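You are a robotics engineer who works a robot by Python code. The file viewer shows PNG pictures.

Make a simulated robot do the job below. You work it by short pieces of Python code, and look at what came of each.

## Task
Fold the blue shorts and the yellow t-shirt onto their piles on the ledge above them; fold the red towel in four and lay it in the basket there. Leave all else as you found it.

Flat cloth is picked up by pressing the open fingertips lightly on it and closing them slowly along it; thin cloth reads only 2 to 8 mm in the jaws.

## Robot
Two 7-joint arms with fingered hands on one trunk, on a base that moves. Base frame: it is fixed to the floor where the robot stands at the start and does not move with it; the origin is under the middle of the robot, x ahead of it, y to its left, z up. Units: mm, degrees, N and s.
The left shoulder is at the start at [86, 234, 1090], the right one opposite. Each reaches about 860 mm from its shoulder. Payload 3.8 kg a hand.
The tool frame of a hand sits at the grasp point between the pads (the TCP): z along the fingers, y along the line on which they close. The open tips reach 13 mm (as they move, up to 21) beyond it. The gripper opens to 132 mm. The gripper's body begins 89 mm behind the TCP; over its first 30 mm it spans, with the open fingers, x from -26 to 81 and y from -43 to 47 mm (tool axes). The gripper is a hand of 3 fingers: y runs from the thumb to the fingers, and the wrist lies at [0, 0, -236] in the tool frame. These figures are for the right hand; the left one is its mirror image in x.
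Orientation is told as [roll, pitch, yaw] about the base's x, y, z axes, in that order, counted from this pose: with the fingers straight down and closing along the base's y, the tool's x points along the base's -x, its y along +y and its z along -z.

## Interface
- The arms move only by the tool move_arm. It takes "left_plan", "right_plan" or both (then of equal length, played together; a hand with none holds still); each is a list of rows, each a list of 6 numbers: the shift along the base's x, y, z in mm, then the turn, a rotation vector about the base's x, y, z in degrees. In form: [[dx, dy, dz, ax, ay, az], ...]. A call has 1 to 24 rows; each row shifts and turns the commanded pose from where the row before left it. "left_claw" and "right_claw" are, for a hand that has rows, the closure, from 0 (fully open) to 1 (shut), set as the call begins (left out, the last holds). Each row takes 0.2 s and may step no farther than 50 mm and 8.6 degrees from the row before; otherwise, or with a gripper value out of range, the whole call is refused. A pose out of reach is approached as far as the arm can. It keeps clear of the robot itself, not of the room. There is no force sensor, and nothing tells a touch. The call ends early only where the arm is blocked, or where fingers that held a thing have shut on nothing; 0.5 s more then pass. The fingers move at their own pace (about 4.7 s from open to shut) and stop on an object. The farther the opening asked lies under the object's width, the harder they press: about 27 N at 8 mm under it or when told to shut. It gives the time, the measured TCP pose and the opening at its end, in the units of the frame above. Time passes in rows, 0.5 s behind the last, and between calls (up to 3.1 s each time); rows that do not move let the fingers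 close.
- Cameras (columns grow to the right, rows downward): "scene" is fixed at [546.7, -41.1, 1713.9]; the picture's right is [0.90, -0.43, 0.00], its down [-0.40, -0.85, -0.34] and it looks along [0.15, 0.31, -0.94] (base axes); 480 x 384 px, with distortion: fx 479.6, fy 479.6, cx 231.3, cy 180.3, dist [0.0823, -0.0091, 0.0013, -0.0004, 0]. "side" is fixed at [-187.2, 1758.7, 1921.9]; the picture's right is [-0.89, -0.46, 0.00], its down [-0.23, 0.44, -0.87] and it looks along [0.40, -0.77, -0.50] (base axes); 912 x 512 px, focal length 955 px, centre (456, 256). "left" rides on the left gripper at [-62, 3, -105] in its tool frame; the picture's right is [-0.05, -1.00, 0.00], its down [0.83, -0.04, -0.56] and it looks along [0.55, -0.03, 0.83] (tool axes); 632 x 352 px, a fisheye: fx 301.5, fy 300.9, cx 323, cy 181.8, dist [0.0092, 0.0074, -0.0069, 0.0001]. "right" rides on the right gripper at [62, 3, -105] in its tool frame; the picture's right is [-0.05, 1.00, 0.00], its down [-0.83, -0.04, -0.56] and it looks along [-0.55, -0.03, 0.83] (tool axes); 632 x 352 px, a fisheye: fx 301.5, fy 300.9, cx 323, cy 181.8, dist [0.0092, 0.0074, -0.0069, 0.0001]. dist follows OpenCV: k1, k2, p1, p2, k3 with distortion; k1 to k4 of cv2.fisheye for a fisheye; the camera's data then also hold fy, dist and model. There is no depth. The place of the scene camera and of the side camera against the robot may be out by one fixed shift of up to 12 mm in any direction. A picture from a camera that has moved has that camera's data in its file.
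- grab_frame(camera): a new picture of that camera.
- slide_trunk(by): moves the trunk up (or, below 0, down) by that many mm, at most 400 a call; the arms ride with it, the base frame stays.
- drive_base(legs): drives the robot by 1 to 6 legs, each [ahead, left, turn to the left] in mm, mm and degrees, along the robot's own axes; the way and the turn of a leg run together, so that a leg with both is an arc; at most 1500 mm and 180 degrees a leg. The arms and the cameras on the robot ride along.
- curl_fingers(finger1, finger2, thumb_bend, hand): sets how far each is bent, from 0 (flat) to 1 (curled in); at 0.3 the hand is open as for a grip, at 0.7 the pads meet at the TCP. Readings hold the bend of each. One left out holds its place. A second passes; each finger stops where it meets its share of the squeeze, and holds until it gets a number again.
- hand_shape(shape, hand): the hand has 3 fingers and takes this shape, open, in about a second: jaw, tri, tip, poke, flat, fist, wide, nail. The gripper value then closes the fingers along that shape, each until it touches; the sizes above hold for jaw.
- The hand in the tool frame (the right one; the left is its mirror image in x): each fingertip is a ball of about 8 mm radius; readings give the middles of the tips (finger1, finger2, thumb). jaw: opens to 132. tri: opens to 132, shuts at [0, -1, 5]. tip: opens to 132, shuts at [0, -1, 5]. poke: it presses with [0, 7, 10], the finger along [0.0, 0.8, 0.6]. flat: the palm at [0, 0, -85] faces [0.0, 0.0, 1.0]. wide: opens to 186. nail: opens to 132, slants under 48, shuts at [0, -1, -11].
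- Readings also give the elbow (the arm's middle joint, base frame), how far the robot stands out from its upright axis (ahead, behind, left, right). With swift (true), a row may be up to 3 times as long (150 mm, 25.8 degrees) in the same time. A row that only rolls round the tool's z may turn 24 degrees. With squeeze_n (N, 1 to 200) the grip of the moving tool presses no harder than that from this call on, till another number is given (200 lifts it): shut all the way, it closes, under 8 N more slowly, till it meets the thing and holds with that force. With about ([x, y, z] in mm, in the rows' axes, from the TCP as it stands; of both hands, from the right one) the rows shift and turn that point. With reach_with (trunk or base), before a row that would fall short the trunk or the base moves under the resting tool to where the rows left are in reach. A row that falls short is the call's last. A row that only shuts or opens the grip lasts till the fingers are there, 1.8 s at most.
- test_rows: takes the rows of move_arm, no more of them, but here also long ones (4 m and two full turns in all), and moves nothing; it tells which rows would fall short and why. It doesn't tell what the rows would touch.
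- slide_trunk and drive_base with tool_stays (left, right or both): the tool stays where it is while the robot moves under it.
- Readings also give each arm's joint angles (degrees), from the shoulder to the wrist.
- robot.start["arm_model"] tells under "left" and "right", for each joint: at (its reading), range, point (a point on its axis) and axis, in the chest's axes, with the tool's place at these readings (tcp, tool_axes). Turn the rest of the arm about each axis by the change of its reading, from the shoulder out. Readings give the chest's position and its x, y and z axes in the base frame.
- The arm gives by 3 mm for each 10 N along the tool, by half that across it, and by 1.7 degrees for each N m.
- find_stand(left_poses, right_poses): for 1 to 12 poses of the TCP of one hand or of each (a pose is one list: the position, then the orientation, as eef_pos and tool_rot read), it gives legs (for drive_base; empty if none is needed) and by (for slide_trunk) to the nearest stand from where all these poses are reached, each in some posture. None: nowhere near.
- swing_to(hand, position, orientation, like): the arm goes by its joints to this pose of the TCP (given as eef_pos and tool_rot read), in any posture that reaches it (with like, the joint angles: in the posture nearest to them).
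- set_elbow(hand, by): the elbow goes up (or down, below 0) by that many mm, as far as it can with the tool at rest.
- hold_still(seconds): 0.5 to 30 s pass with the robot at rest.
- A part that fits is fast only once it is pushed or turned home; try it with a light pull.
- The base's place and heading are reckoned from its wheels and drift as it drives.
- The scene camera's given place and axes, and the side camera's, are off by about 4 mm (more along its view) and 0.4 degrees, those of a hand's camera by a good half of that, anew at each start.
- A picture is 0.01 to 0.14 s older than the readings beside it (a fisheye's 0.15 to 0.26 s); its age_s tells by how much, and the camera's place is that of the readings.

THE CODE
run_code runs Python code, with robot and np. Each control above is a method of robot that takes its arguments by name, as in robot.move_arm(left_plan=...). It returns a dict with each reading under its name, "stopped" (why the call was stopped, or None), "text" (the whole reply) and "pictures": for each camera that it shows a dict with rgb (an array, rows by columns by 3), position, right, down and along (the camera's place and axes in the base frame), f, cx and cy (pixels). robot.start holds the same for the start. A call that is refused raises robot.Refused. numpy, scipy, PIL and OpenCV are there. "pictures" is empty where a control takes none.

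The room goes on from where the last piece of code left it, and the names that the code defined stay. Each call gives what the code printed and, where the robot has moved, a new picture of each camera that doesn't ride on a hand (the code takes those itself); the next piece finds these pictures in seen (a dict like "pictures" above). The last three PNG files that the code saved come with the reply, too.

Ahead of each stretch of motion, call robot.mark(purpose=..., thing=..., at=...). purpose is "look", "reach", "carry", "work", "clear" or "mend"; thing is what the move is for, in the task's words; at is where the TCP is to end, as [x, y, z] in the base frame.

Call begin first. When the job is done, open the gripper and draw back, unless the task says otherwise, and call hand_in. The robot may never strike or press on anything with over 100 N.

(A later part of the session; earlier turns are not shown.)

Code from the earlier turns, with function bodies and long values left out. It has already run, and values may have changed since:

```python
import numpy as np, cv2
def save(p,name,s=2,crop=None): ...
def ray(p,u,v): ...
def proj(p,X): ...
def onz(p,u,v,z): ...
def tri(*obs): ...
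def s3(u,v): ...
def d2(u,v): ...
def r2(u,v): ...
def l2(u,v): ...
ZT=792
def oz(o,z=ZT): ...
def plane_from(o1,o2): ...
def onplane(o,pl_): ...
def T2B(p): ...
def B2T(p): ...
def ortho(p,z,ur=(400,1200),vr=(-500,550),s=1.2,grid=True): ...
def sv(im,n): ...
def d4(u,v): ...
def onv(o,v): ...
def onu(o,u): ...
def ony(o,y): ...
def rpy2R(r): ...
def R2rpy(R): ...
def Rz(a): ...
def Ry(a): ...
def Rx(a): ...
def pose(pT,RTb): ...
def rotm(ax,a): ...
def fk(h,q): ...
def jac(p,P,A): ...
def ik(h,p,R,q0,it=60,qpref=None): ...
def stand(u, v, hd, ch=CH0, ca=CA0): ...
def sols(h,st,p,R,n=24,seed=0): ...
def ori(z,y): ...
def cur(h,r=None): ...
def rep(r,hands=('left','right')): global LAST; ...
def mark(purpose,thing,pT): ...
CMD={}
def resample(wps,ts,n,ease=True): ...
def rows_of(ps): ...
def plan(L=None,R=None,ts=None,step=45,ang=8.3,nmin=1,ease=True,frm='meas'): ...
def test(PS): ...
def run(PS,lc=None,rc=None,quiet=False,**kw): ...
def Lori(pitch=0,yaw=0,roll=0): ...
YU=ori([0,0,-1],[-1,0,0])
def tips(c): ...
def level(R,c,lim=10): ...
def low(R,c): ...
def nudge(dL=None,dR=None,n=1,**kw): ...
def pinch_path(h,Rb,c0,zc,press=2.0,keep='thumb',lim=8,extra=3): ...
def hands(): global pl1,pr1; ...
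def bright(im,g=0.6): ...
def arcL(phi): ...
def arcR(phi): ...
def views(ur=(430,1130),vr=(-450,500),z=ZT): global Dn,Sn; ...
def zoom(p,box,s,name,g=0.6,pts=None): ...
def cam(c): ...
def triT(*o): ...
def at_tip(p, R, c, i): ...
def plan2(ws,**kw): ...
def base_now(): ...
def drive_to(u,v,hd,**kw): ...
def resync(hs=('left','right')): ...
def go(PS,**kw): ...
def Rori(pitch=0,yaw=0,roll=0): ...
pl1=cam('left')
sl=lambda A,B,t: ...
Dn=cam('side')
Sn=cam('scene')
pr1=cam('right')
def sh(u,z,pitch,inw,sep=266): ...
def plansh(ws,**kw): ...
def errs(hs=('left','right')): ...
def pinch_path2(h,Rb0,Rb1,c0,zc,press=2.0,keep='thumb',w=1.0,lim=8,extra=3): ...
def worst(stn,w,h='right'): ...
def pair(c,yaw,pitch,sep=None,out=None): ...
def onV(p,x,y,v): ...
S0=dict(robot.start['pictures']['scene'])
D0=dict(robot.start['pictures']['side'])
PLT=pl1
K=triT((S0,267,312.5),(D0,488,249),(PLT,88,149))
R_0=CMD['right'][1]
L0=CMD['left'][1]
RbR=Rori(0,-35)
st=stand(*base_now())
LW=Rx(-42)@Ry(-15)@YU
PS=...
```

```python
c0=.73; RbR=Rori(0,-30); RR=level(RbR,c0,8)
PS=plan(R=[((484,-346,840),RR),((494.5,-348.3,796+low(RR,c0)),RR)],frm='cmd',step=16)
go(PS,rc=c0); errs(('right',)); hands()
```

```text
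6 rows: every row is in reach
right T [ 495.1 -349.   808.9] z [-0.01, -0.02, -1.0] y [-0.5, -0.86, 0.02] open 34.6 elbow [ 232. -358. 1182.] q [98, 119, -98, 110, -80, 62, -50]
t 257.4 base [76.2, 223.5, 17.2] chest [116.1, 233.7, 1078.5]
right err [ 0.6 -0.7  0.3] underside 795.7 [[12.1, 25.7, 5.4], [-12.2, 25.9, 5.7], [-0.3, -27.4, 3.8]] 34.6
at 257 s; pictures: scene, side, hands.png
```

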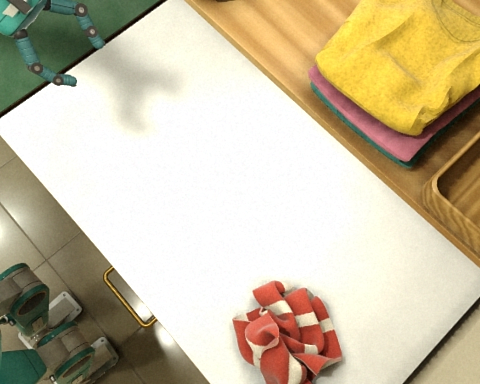

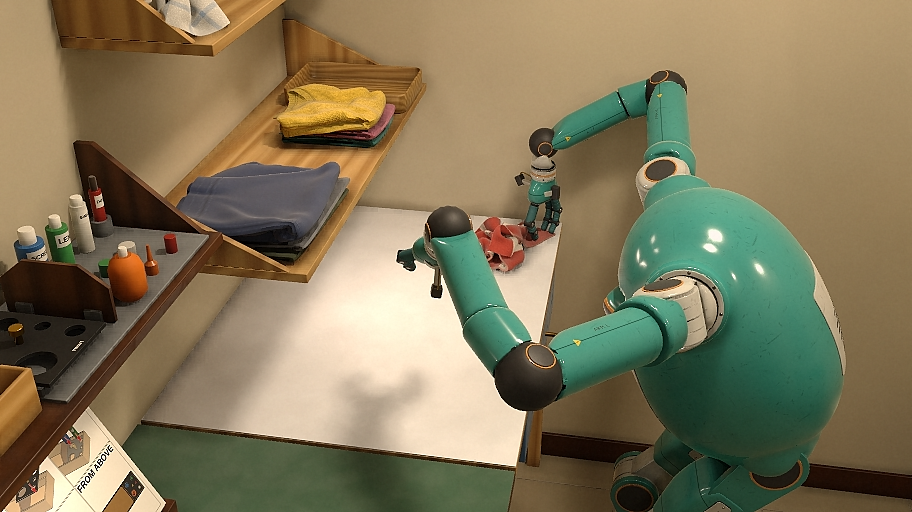

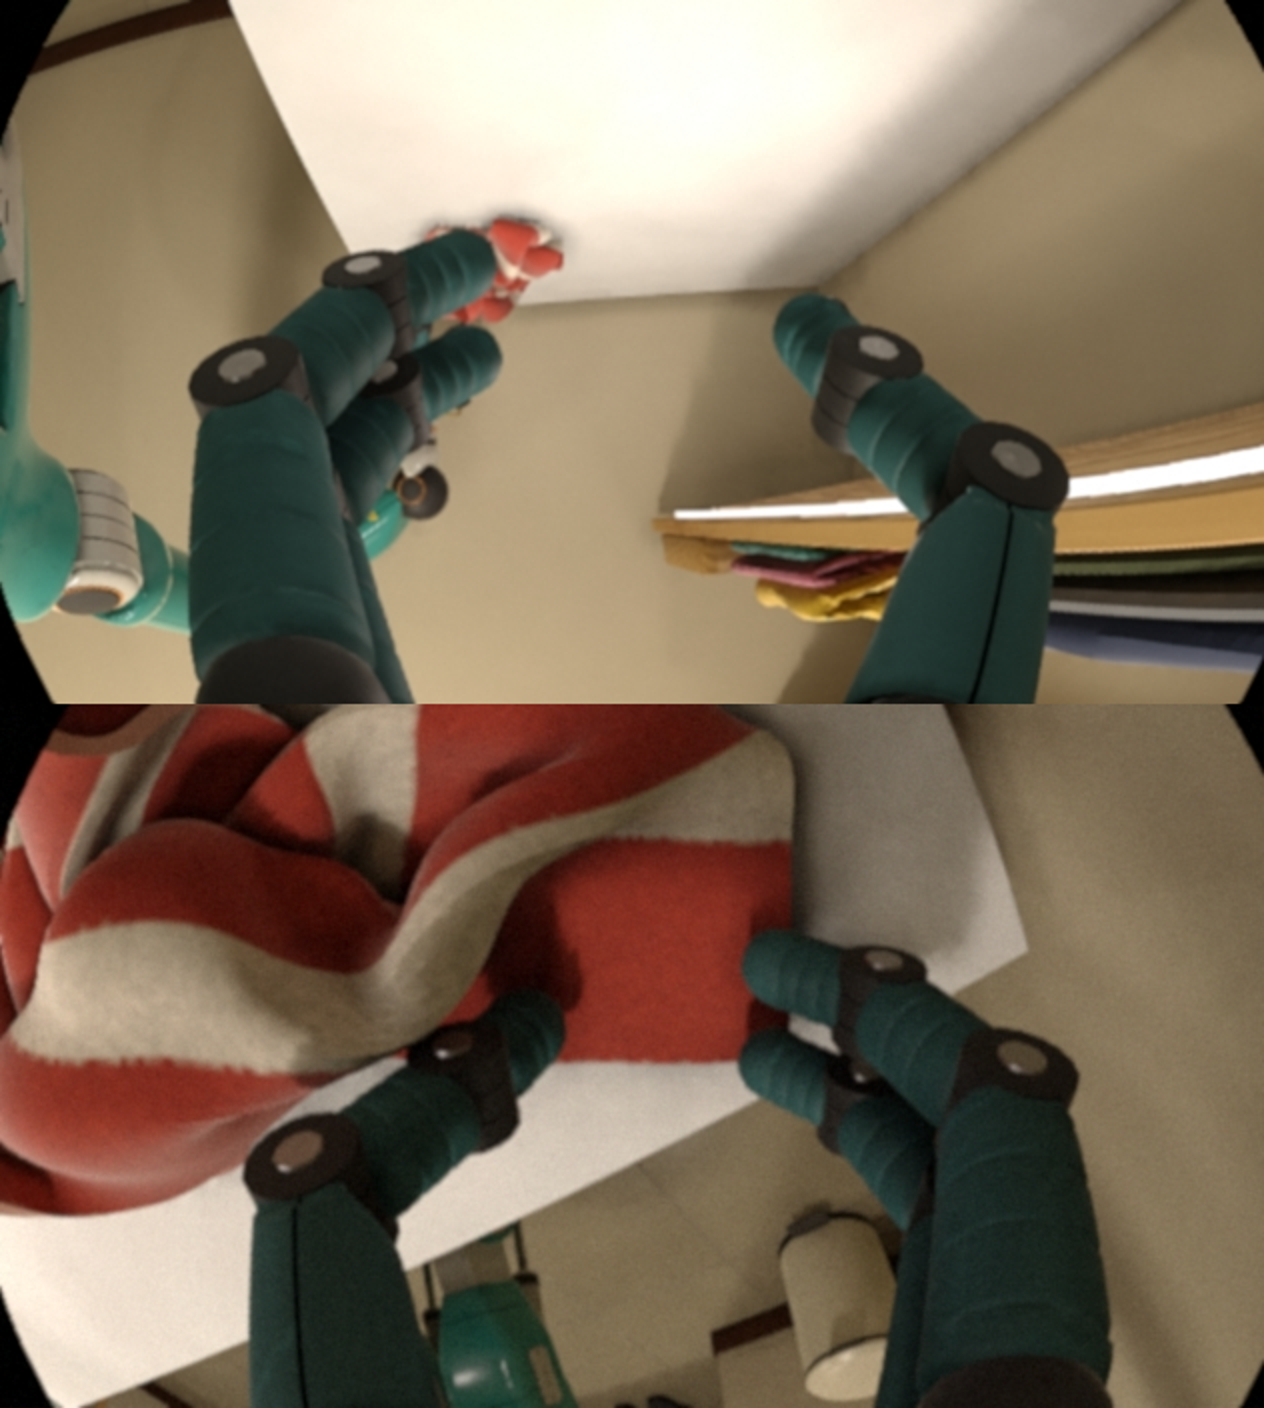

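```python
nudge(dR=(0,0,-3.5)); errs(('right',))
```

```text
right cmd [ 494.5 -348.3  805.1] err [ 0.5 -0.4  2.6] rot [ 0.2 -0.3 -0.3] [[12.1, 25.7, 5.4], [-12.2, 25.9, 5.7], [-0.9, -25.8, 4.2]] 35.9
right err [ 0.5 -0.4  2.6] underside 794.4 [[12.1, 25.7, 5.4], [-12.2, 25.9, 5.7], [-0.9, -25.8, 4.2]] 35.9
at 258 s; pictures: scene, side
```

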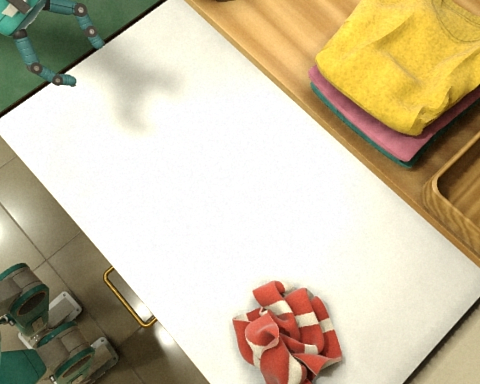

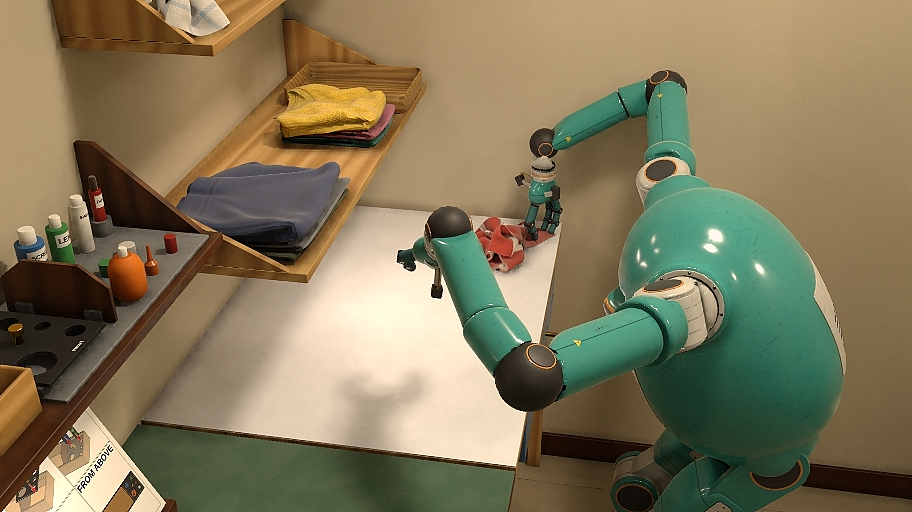

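```python
psR=pinch_path2('right',RbR,RbR,c0,794.4,press=2.2,keep='mid',lim=4)
r=run({'right':psR},rc=1); errs(('right',)); hands()
```

```text
right T [ 496.  -348.5  807.5] z [-0.03, -0.06, -1.0] y [-0.5, -0.86, 0.07] open 0.0 elbow [ 239. -358. 1181.] q [97, 118, -97, 111, -83, 64, -47]
t 260.3 base [76.2, 223.5, 17.2] chest [115.8, 234.0, 1078.5]
right err [ 1.5 -0.2  2.7] underside 794.1 [[12.2, 5.0, 5.8], [-11.9, 4.0, 4.7], [0.0, -10.6, 4.4]] 0.0
at 260 s; pictures: scene, side, hands.png
```

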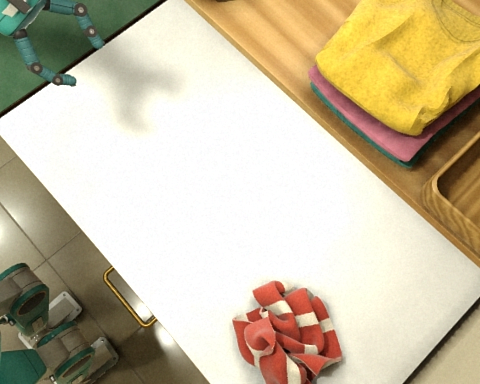

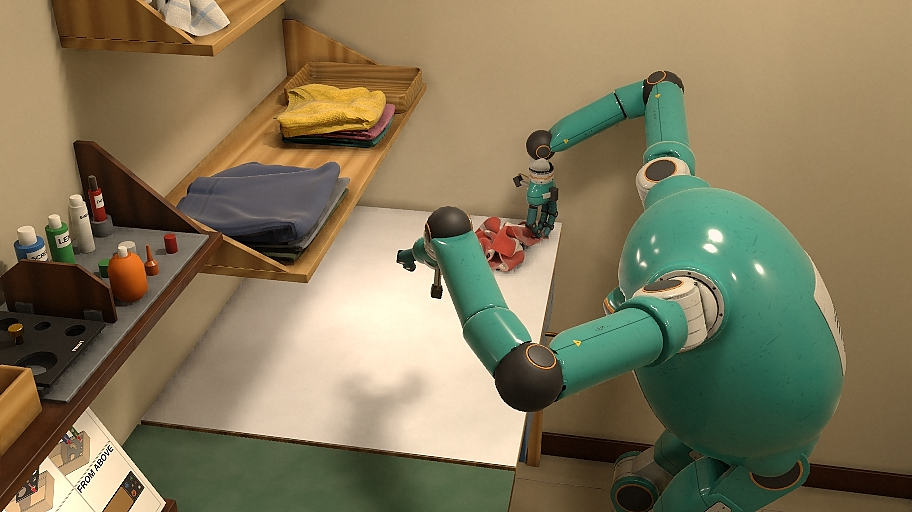

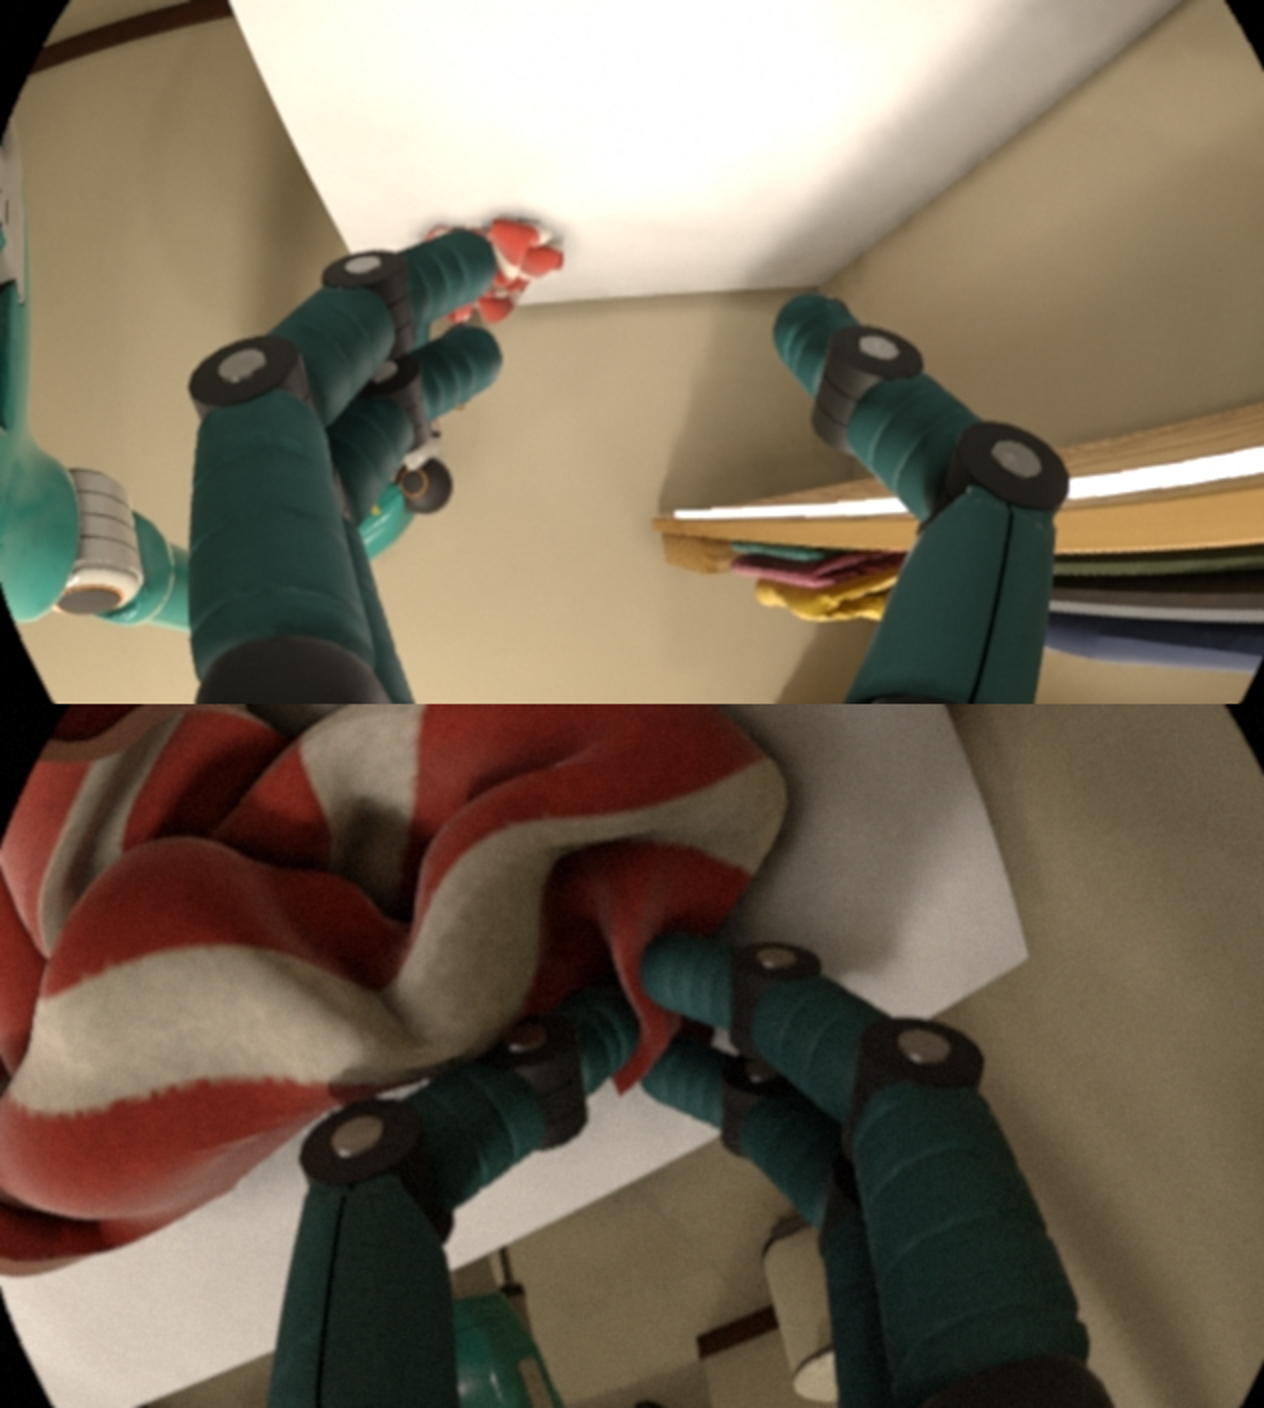

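```python
mark('work','red towel',(640,0,1380))
PS=plan(R=[((506,-338,930),Rori(4,-25)),((560,-240,1110),Rori(25,-12)),((620,-80,1280),Rori(50,0)),((640,0,1380),Rori(66,8))],frm='cmd',step=40)
r=go(PS)
views(); hands()
zoom(Dn,(330,0,570,360),3.5,'z1.png',g=.8)
```

```text
23 rows: every row is in reach
right T [ 640.9   -1.1 1379.7] z [0.9, 0.12, -0.41] y [0.14, -0.99, -0.0] open 0.0 elbow [ 401. -253. 1278.] q [147, 77, -50, 106, -100, 97, -38]
t 265.8 base [76.2, 223.5, 17.2] chest [116.3, 233.6, 1078.5]
at 267 s; pictures: scene, side, o1.png, hands.png, z1.png
```

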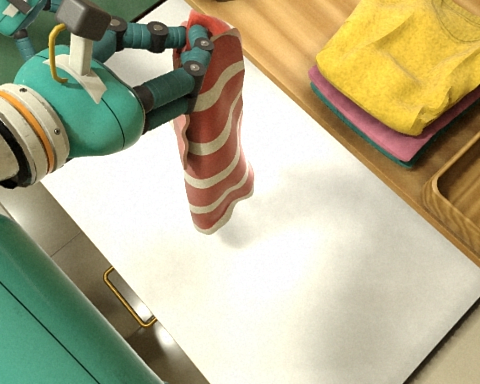

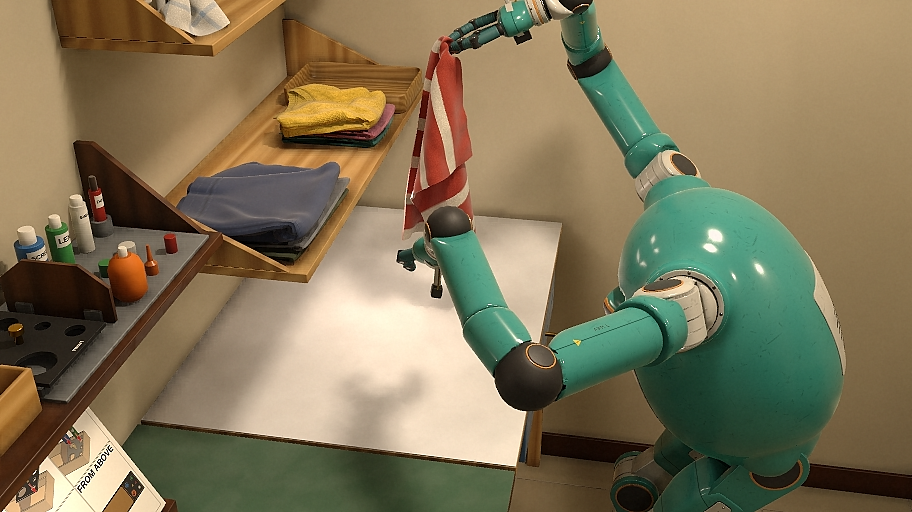

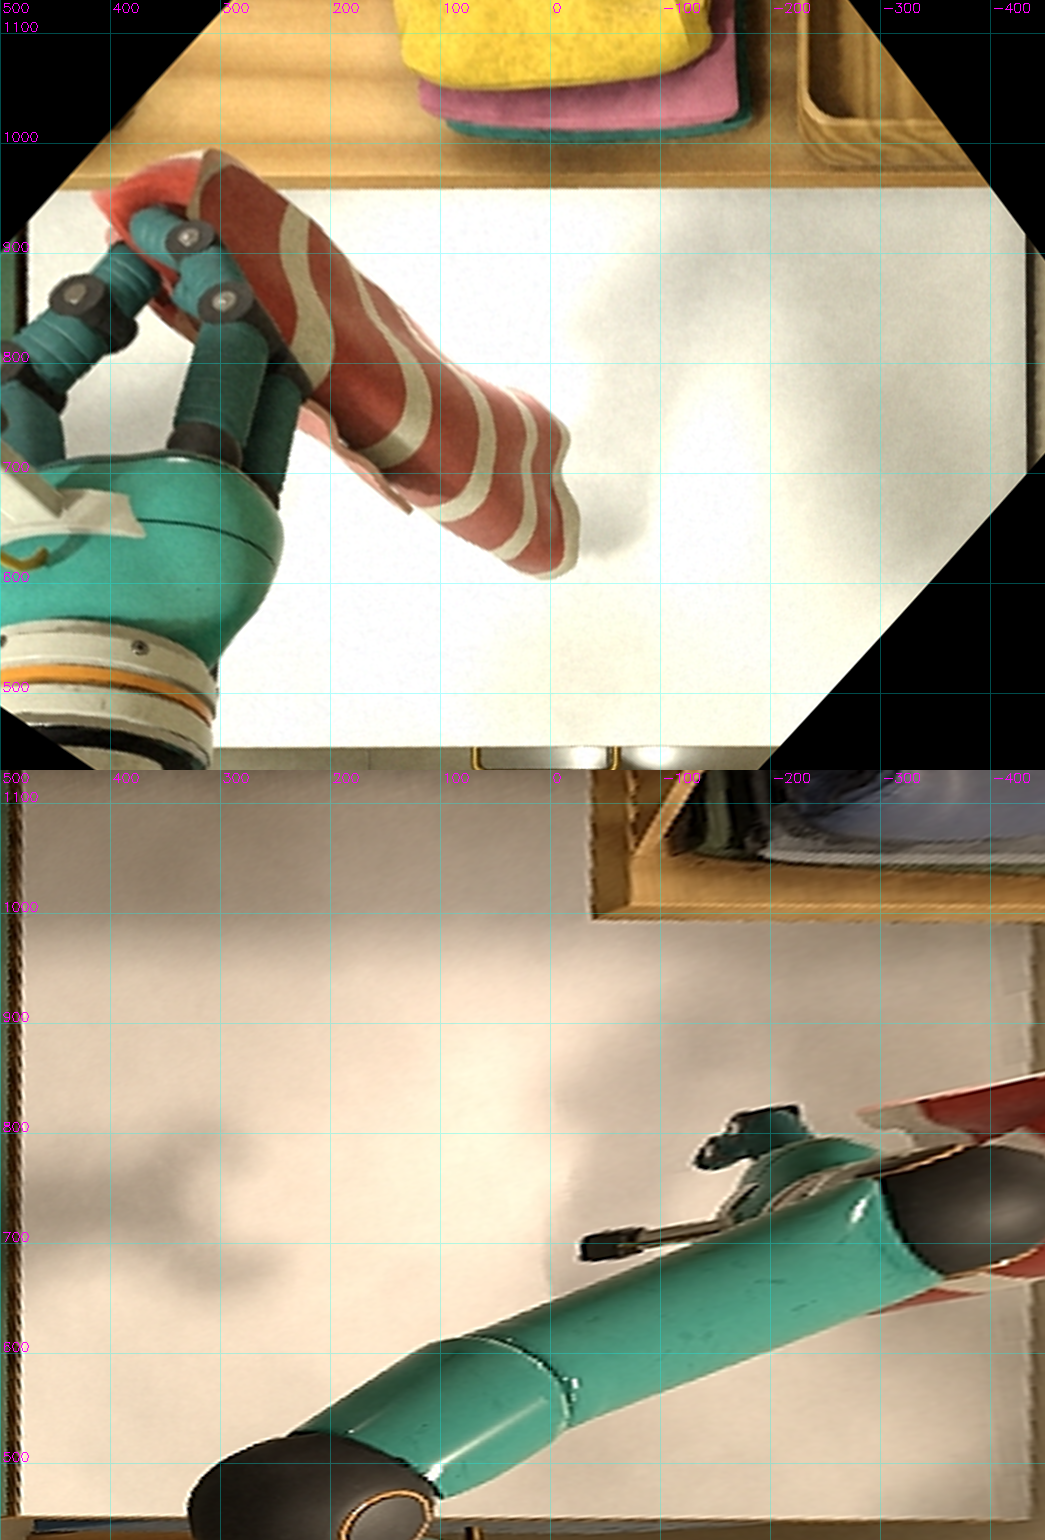

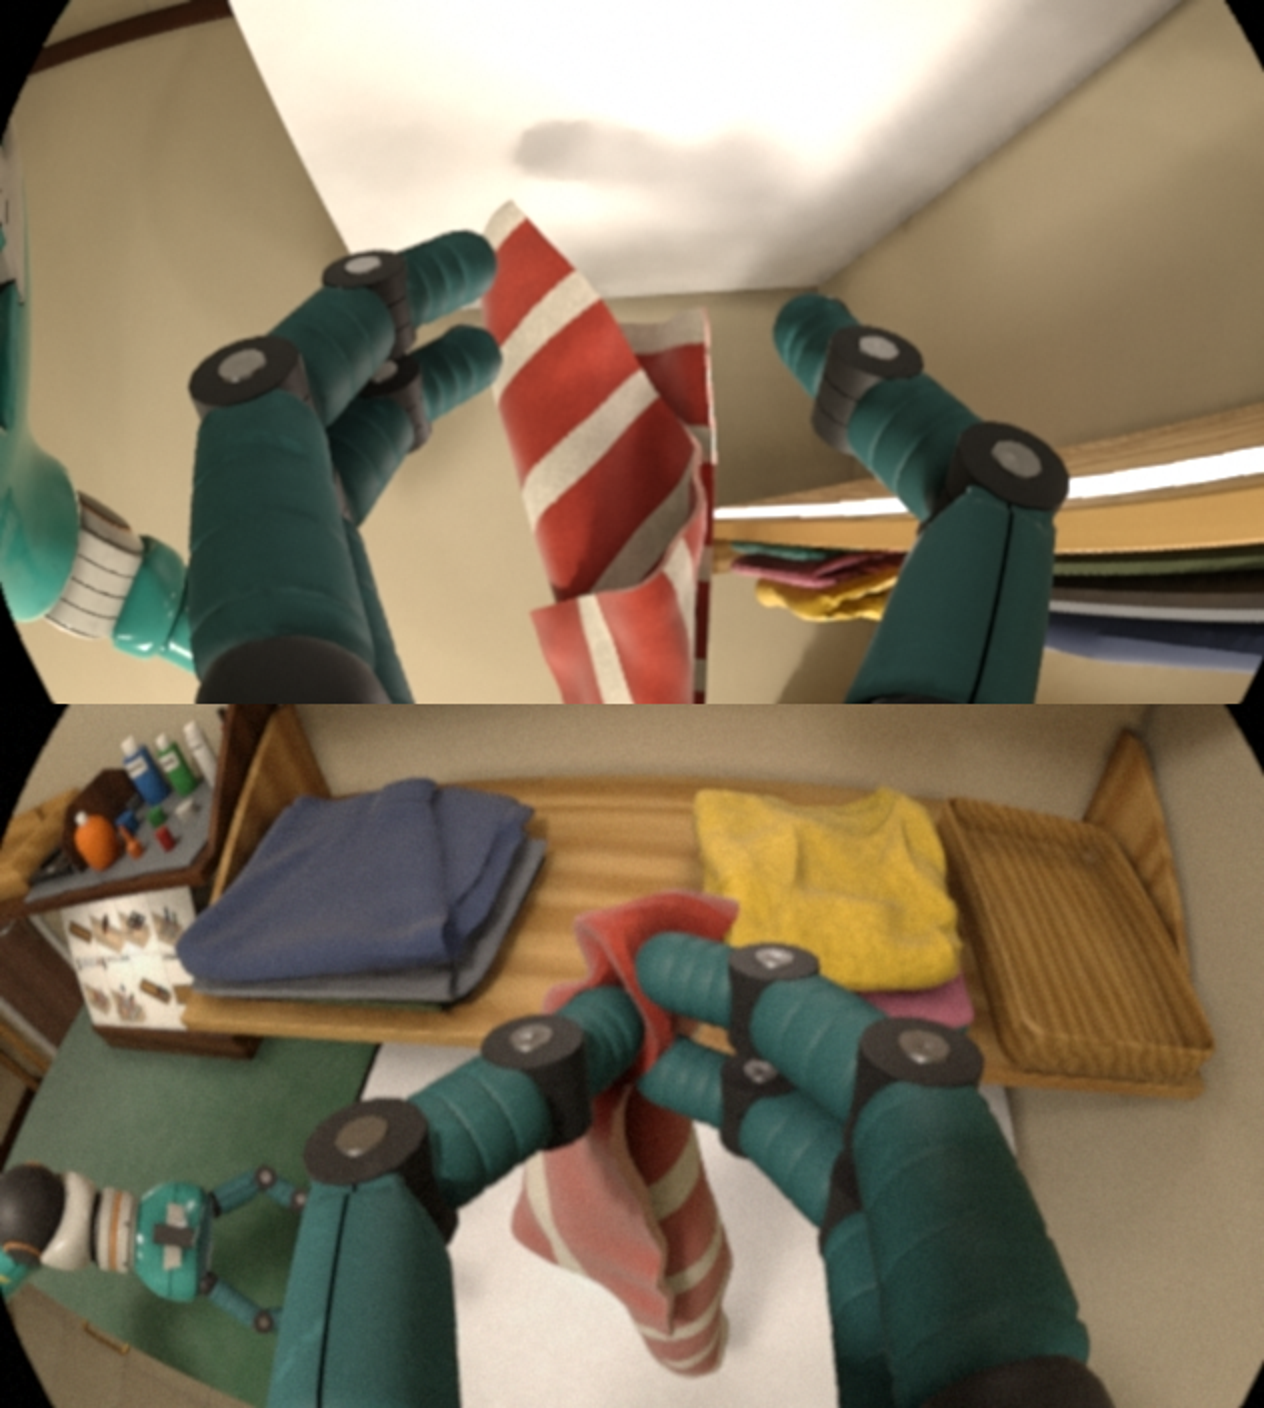

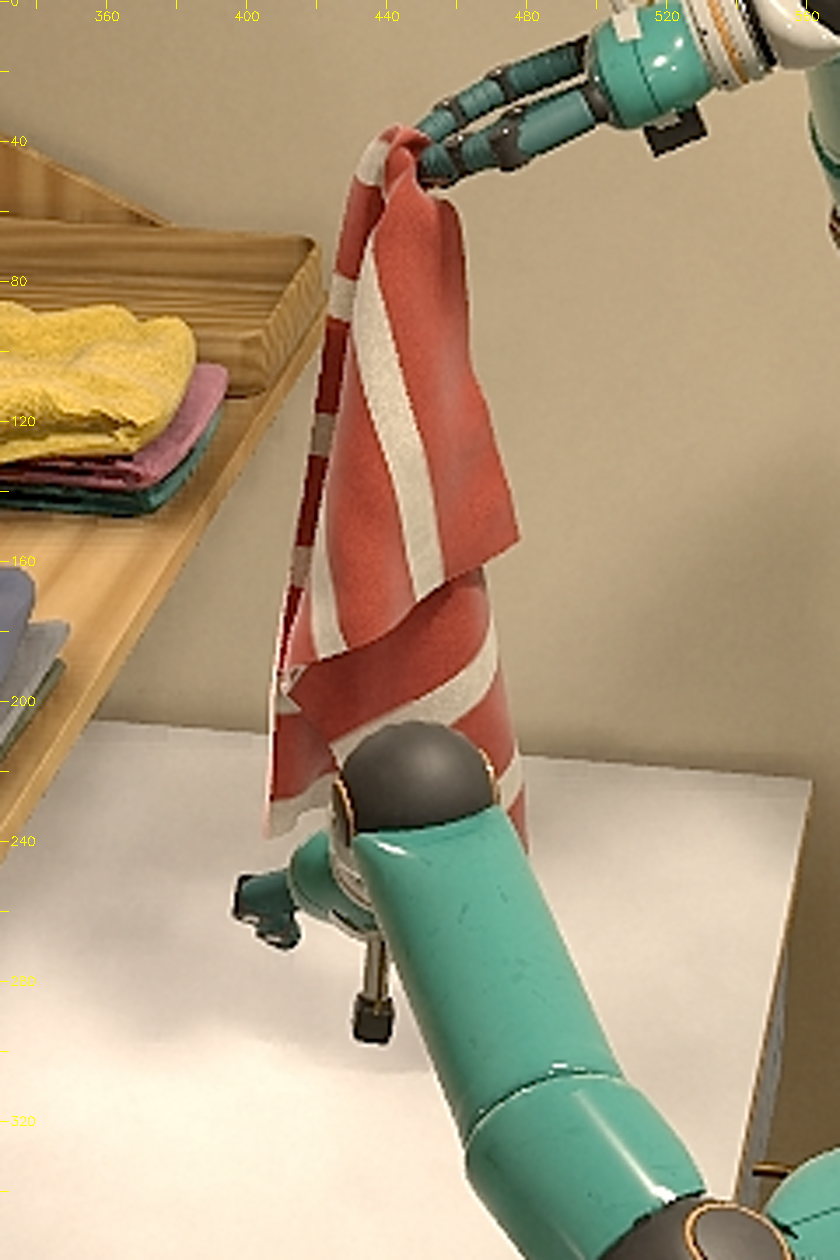

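```python
zoom(pl1,(230,80,390,352),5,'z1.png',g=.8)
zoom(Dn,(385,150,490,260),9,'z2.png',g=.8)
zoom(Sn,(160,100,280,250),7,'z3.png',g=.9)
print('K',triT((Dn,478,153),(pl1,266,304)))
print('B',triT((Dn,405.5,239),(pl1,352,155)))
print('B-1 stripe',triT((Dn,407,229),(pl1,352,172)))
```

```text
K (array([ 605.,  -29., 1146.]), [1.9, 1.9])
B (array([748.,  23., 960.]), [2.7, 2.7])
B-1 stripe (array([745.,  21., 984.]), [2.1, 2.1])
at 267 s; pictures: z1.png, z2.png, z3.png
```

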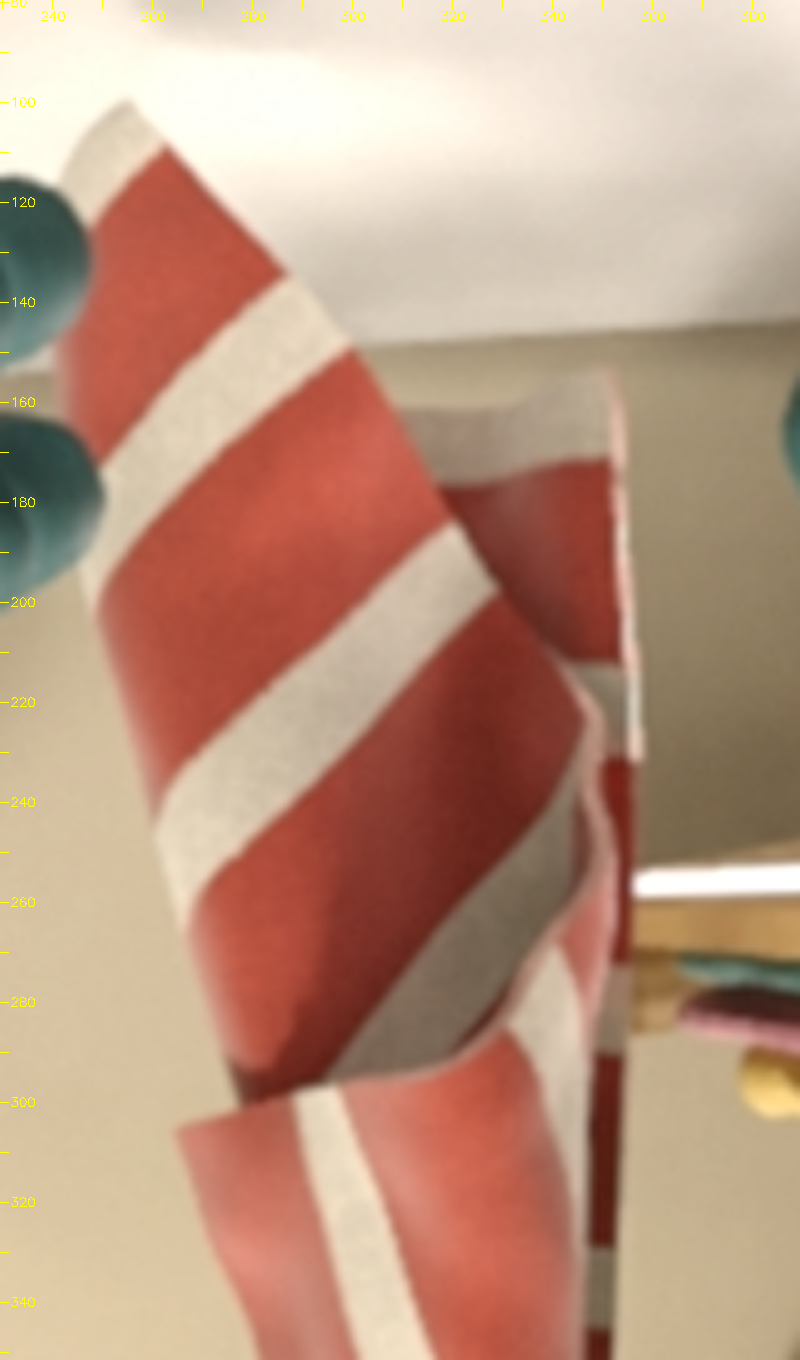

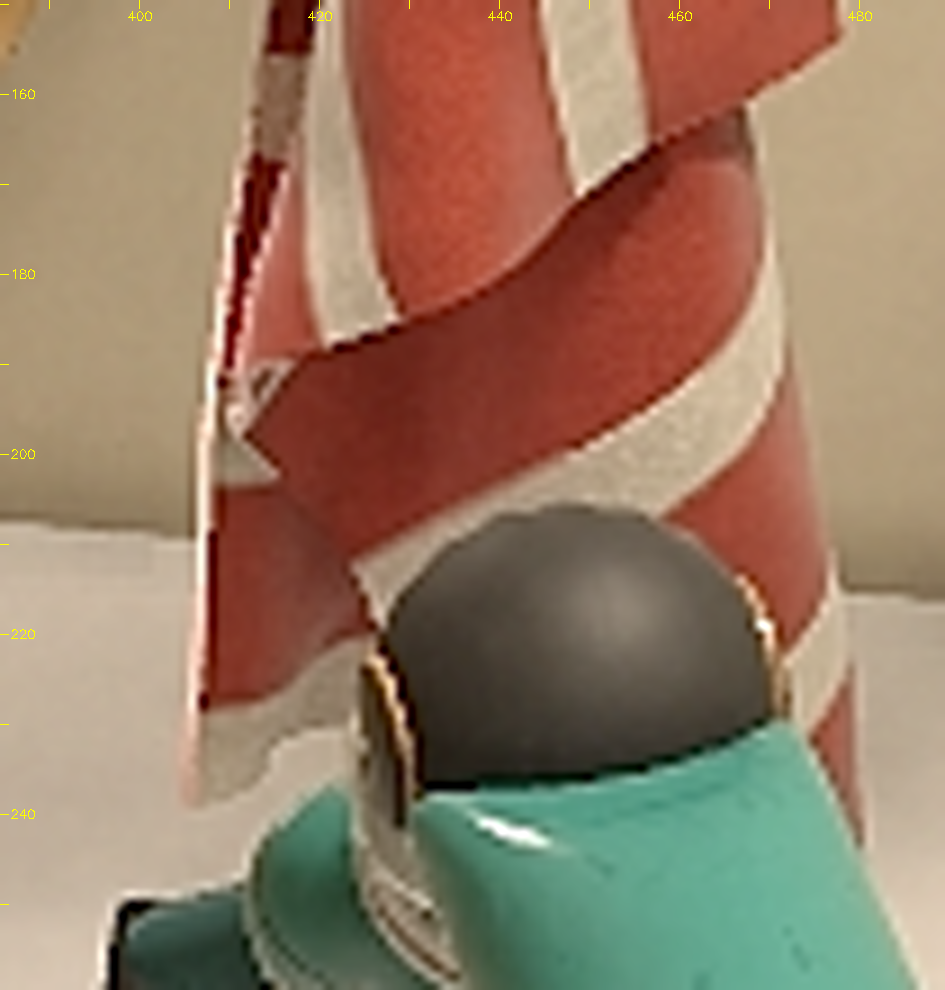

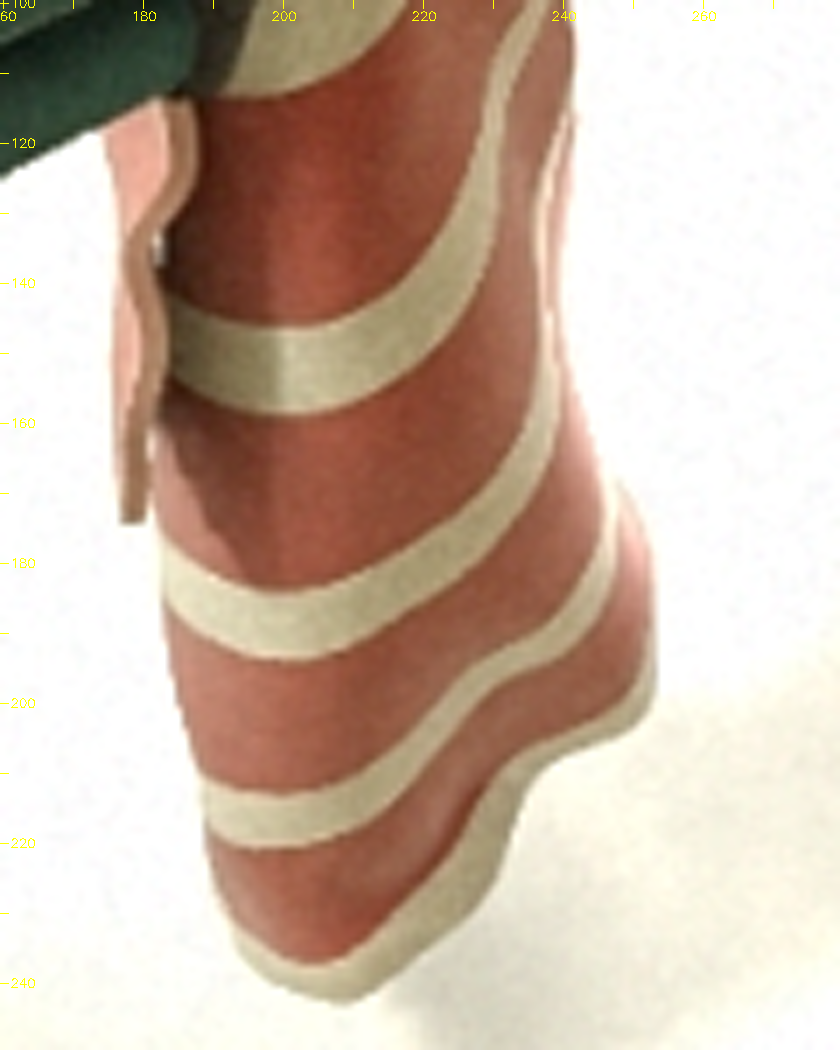

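```python
print(triT((Dn,417,232),(pl1,328,162)),triT((Dn,413,235),(pl1,340,157)))
PL0=pl1
mark('reach','red towel',(748,10,980))
LG=Rz(8)@Rx(-78)@YU
print(LG)
G=np.array([748,9,980.])
PS=plan(L=[(G-150*LG[:,2]+[-15,0,8],sl(CMD['left'][1],LG,.7)),(G-62*LG[:,2],LG)],frm='cmd',step=35)
r=go(PS,lc=.66)
views(); hands()
zoom(pl1,(180,30,480,300),4,'z1.png',g=.8,pts=[[748,23,960],[745,21,984]])
zoom(Dn,(340,180,500,300),7,'z2.png',g=.8,pts=[[748,23,960],[745,21,984]])
```

```text
(array([735., -44., 945.]), [1.3, 1.3]) (array([742., -16., 950.]), [3.7, 3.7])
[[ 0.03 -0.99  0.14]
 [-0.21 -0.14 -0.97]
 [ 0.98  0.   -0.21]]
9 rows: every row is in reach
left T [740.1  68.7 992.2] z [0.14, -0.97, -0.21] y [-0.99, -0.14, -0.0] open 43.9 elbow [517. 518. 979.] q [87, 39, -45, 84, -67, 38, 44]
t 269.8 base [76.2, 223.5, 17.2] chest [116.3, 233.6, 1078.5]
at 271 s; pictures: scene, side, hands.png, z1.png, z2.png
```

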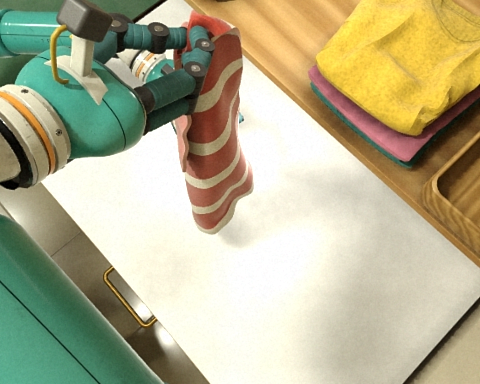

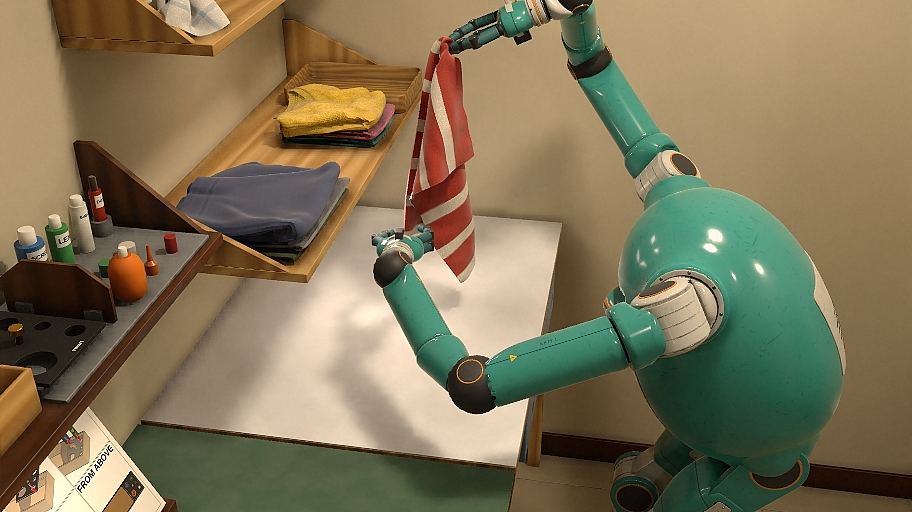

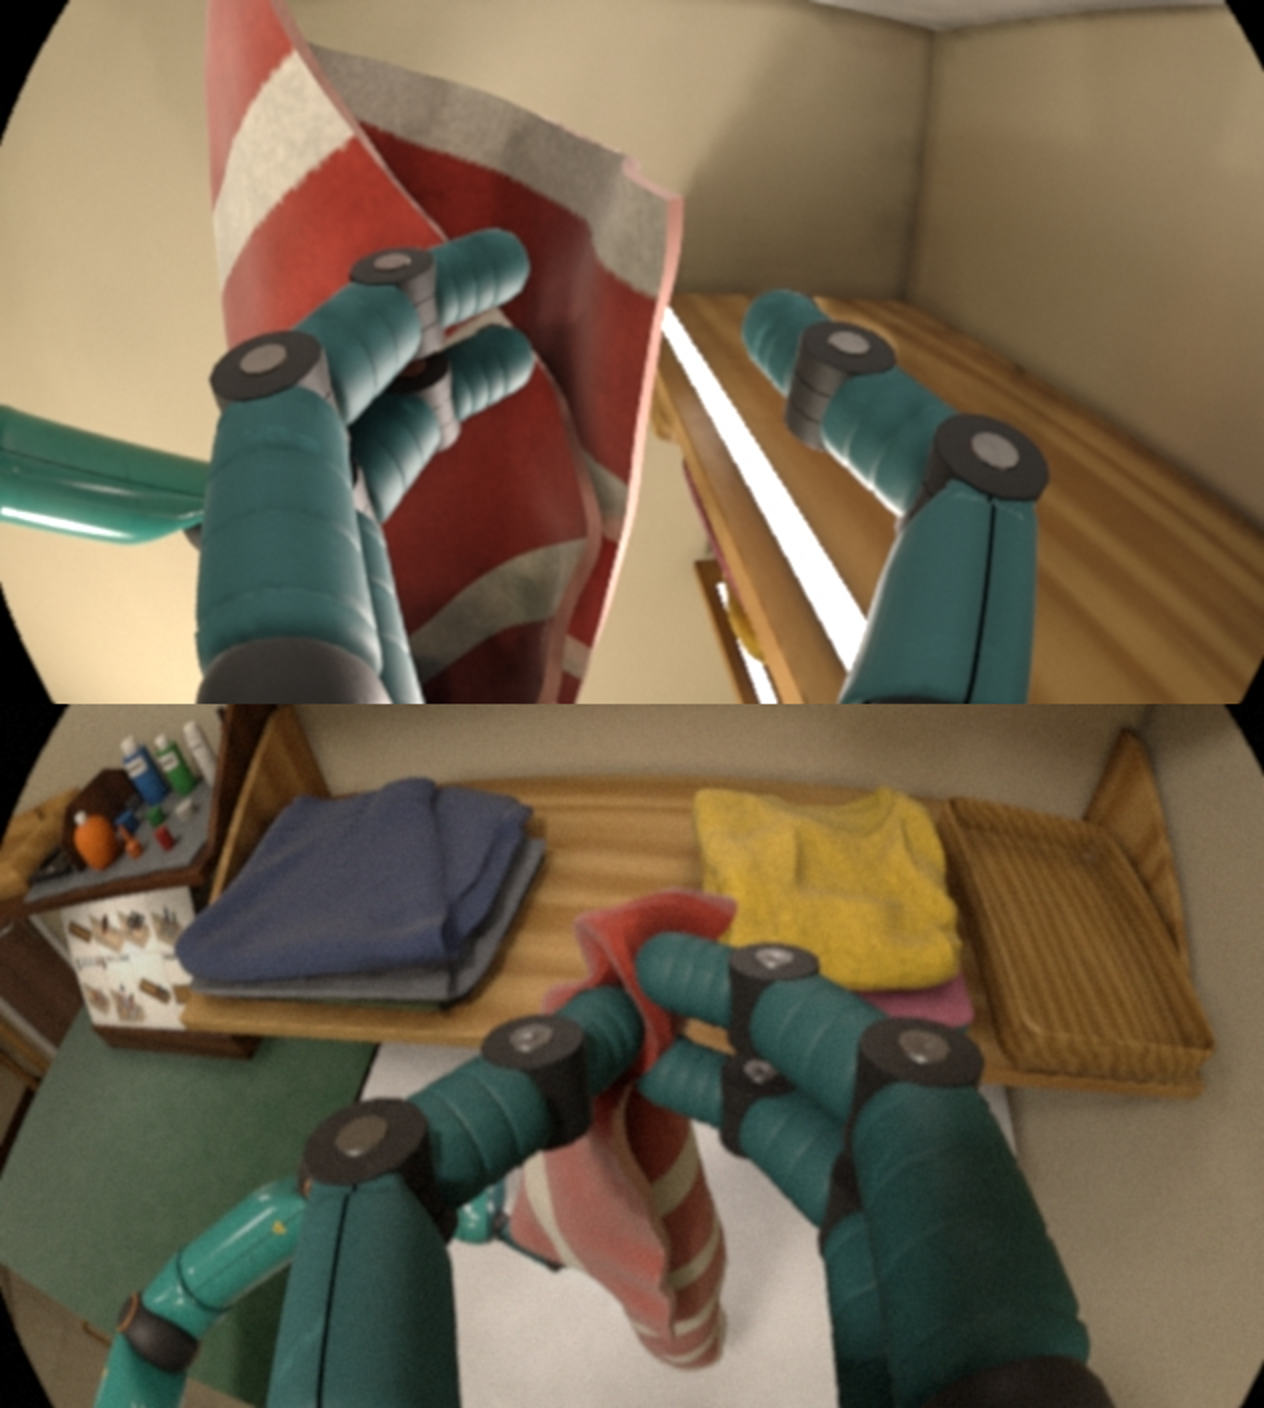

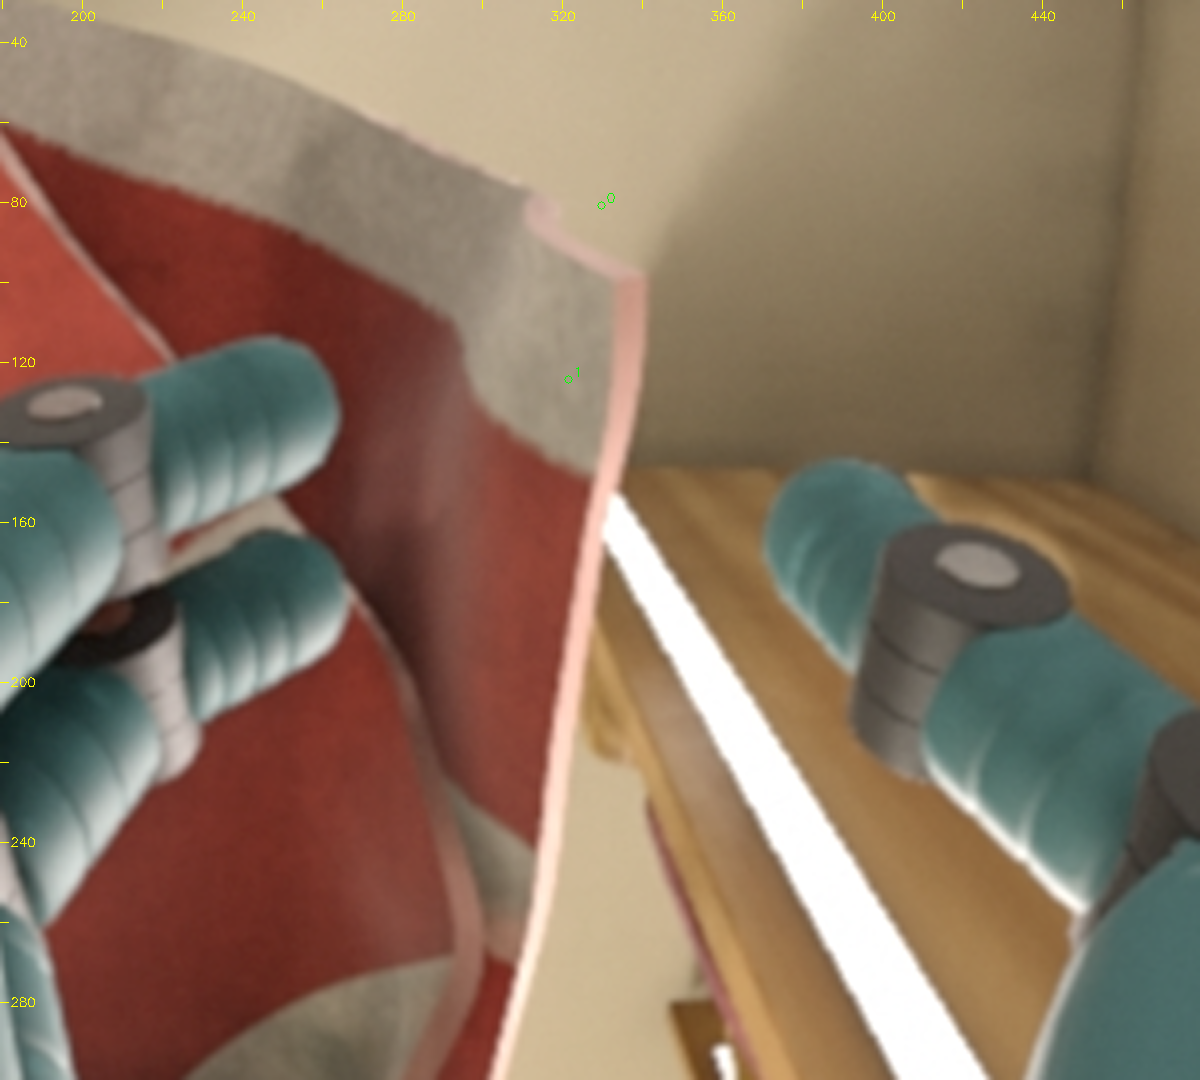

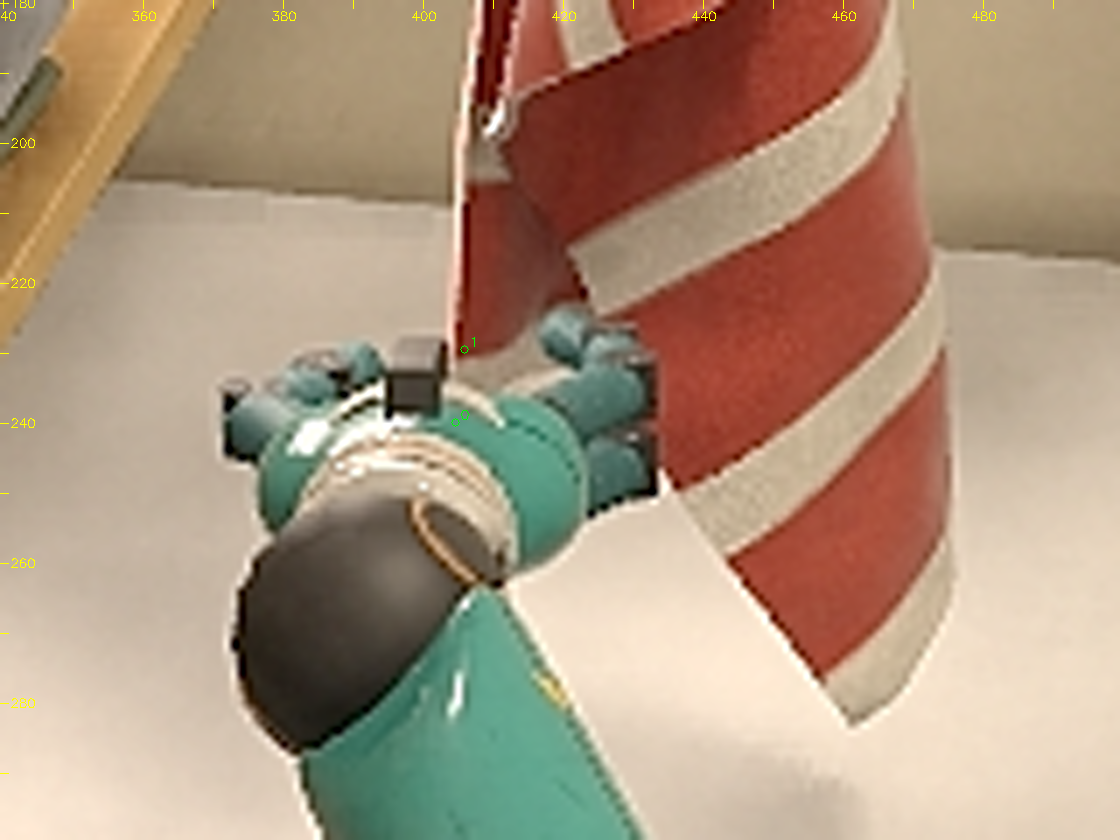

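```python
old=pl1
Dn=cam('side'); hands()
print(np.abs(old['rgb'].astype(int)-pl1['rgb']).mean())
zoom(pl1,(180,30,480,300),4,'z1.png',g=.8,pts=[[748,23,960],[745,21,984]])
zoom(Dn,(390,180,450,250),14,'z2.png',g=.8,pts=[[748,23,960],[745,21,984]])
print(triT((Dn,404.5,231),(pl1,331,148)), triT((Dn,406,205),(pl1,315,241)), triT((Dn,406.5,194),(pl1,311,270)))
print(triT((PL0,352,155),(pl1,337,98)),triT((PL0,352,172),(pl1,331,148)))
```

```text
4.319092827004219
(array([745.,  42., 992.]), [1.9, 1.9]) (array([ 741.,   36., 1049.]), [1.0, 1.0]) (array([ 740.,   33., 1072.]), [0.9, 0.9])
(array([746.,  43., 966.]), [2.7, 2.7]) (array([742.,  44., 990.]), [4.2, 4.2])
at 271 s; pictures: hands.png, z1.png, z2.png
```

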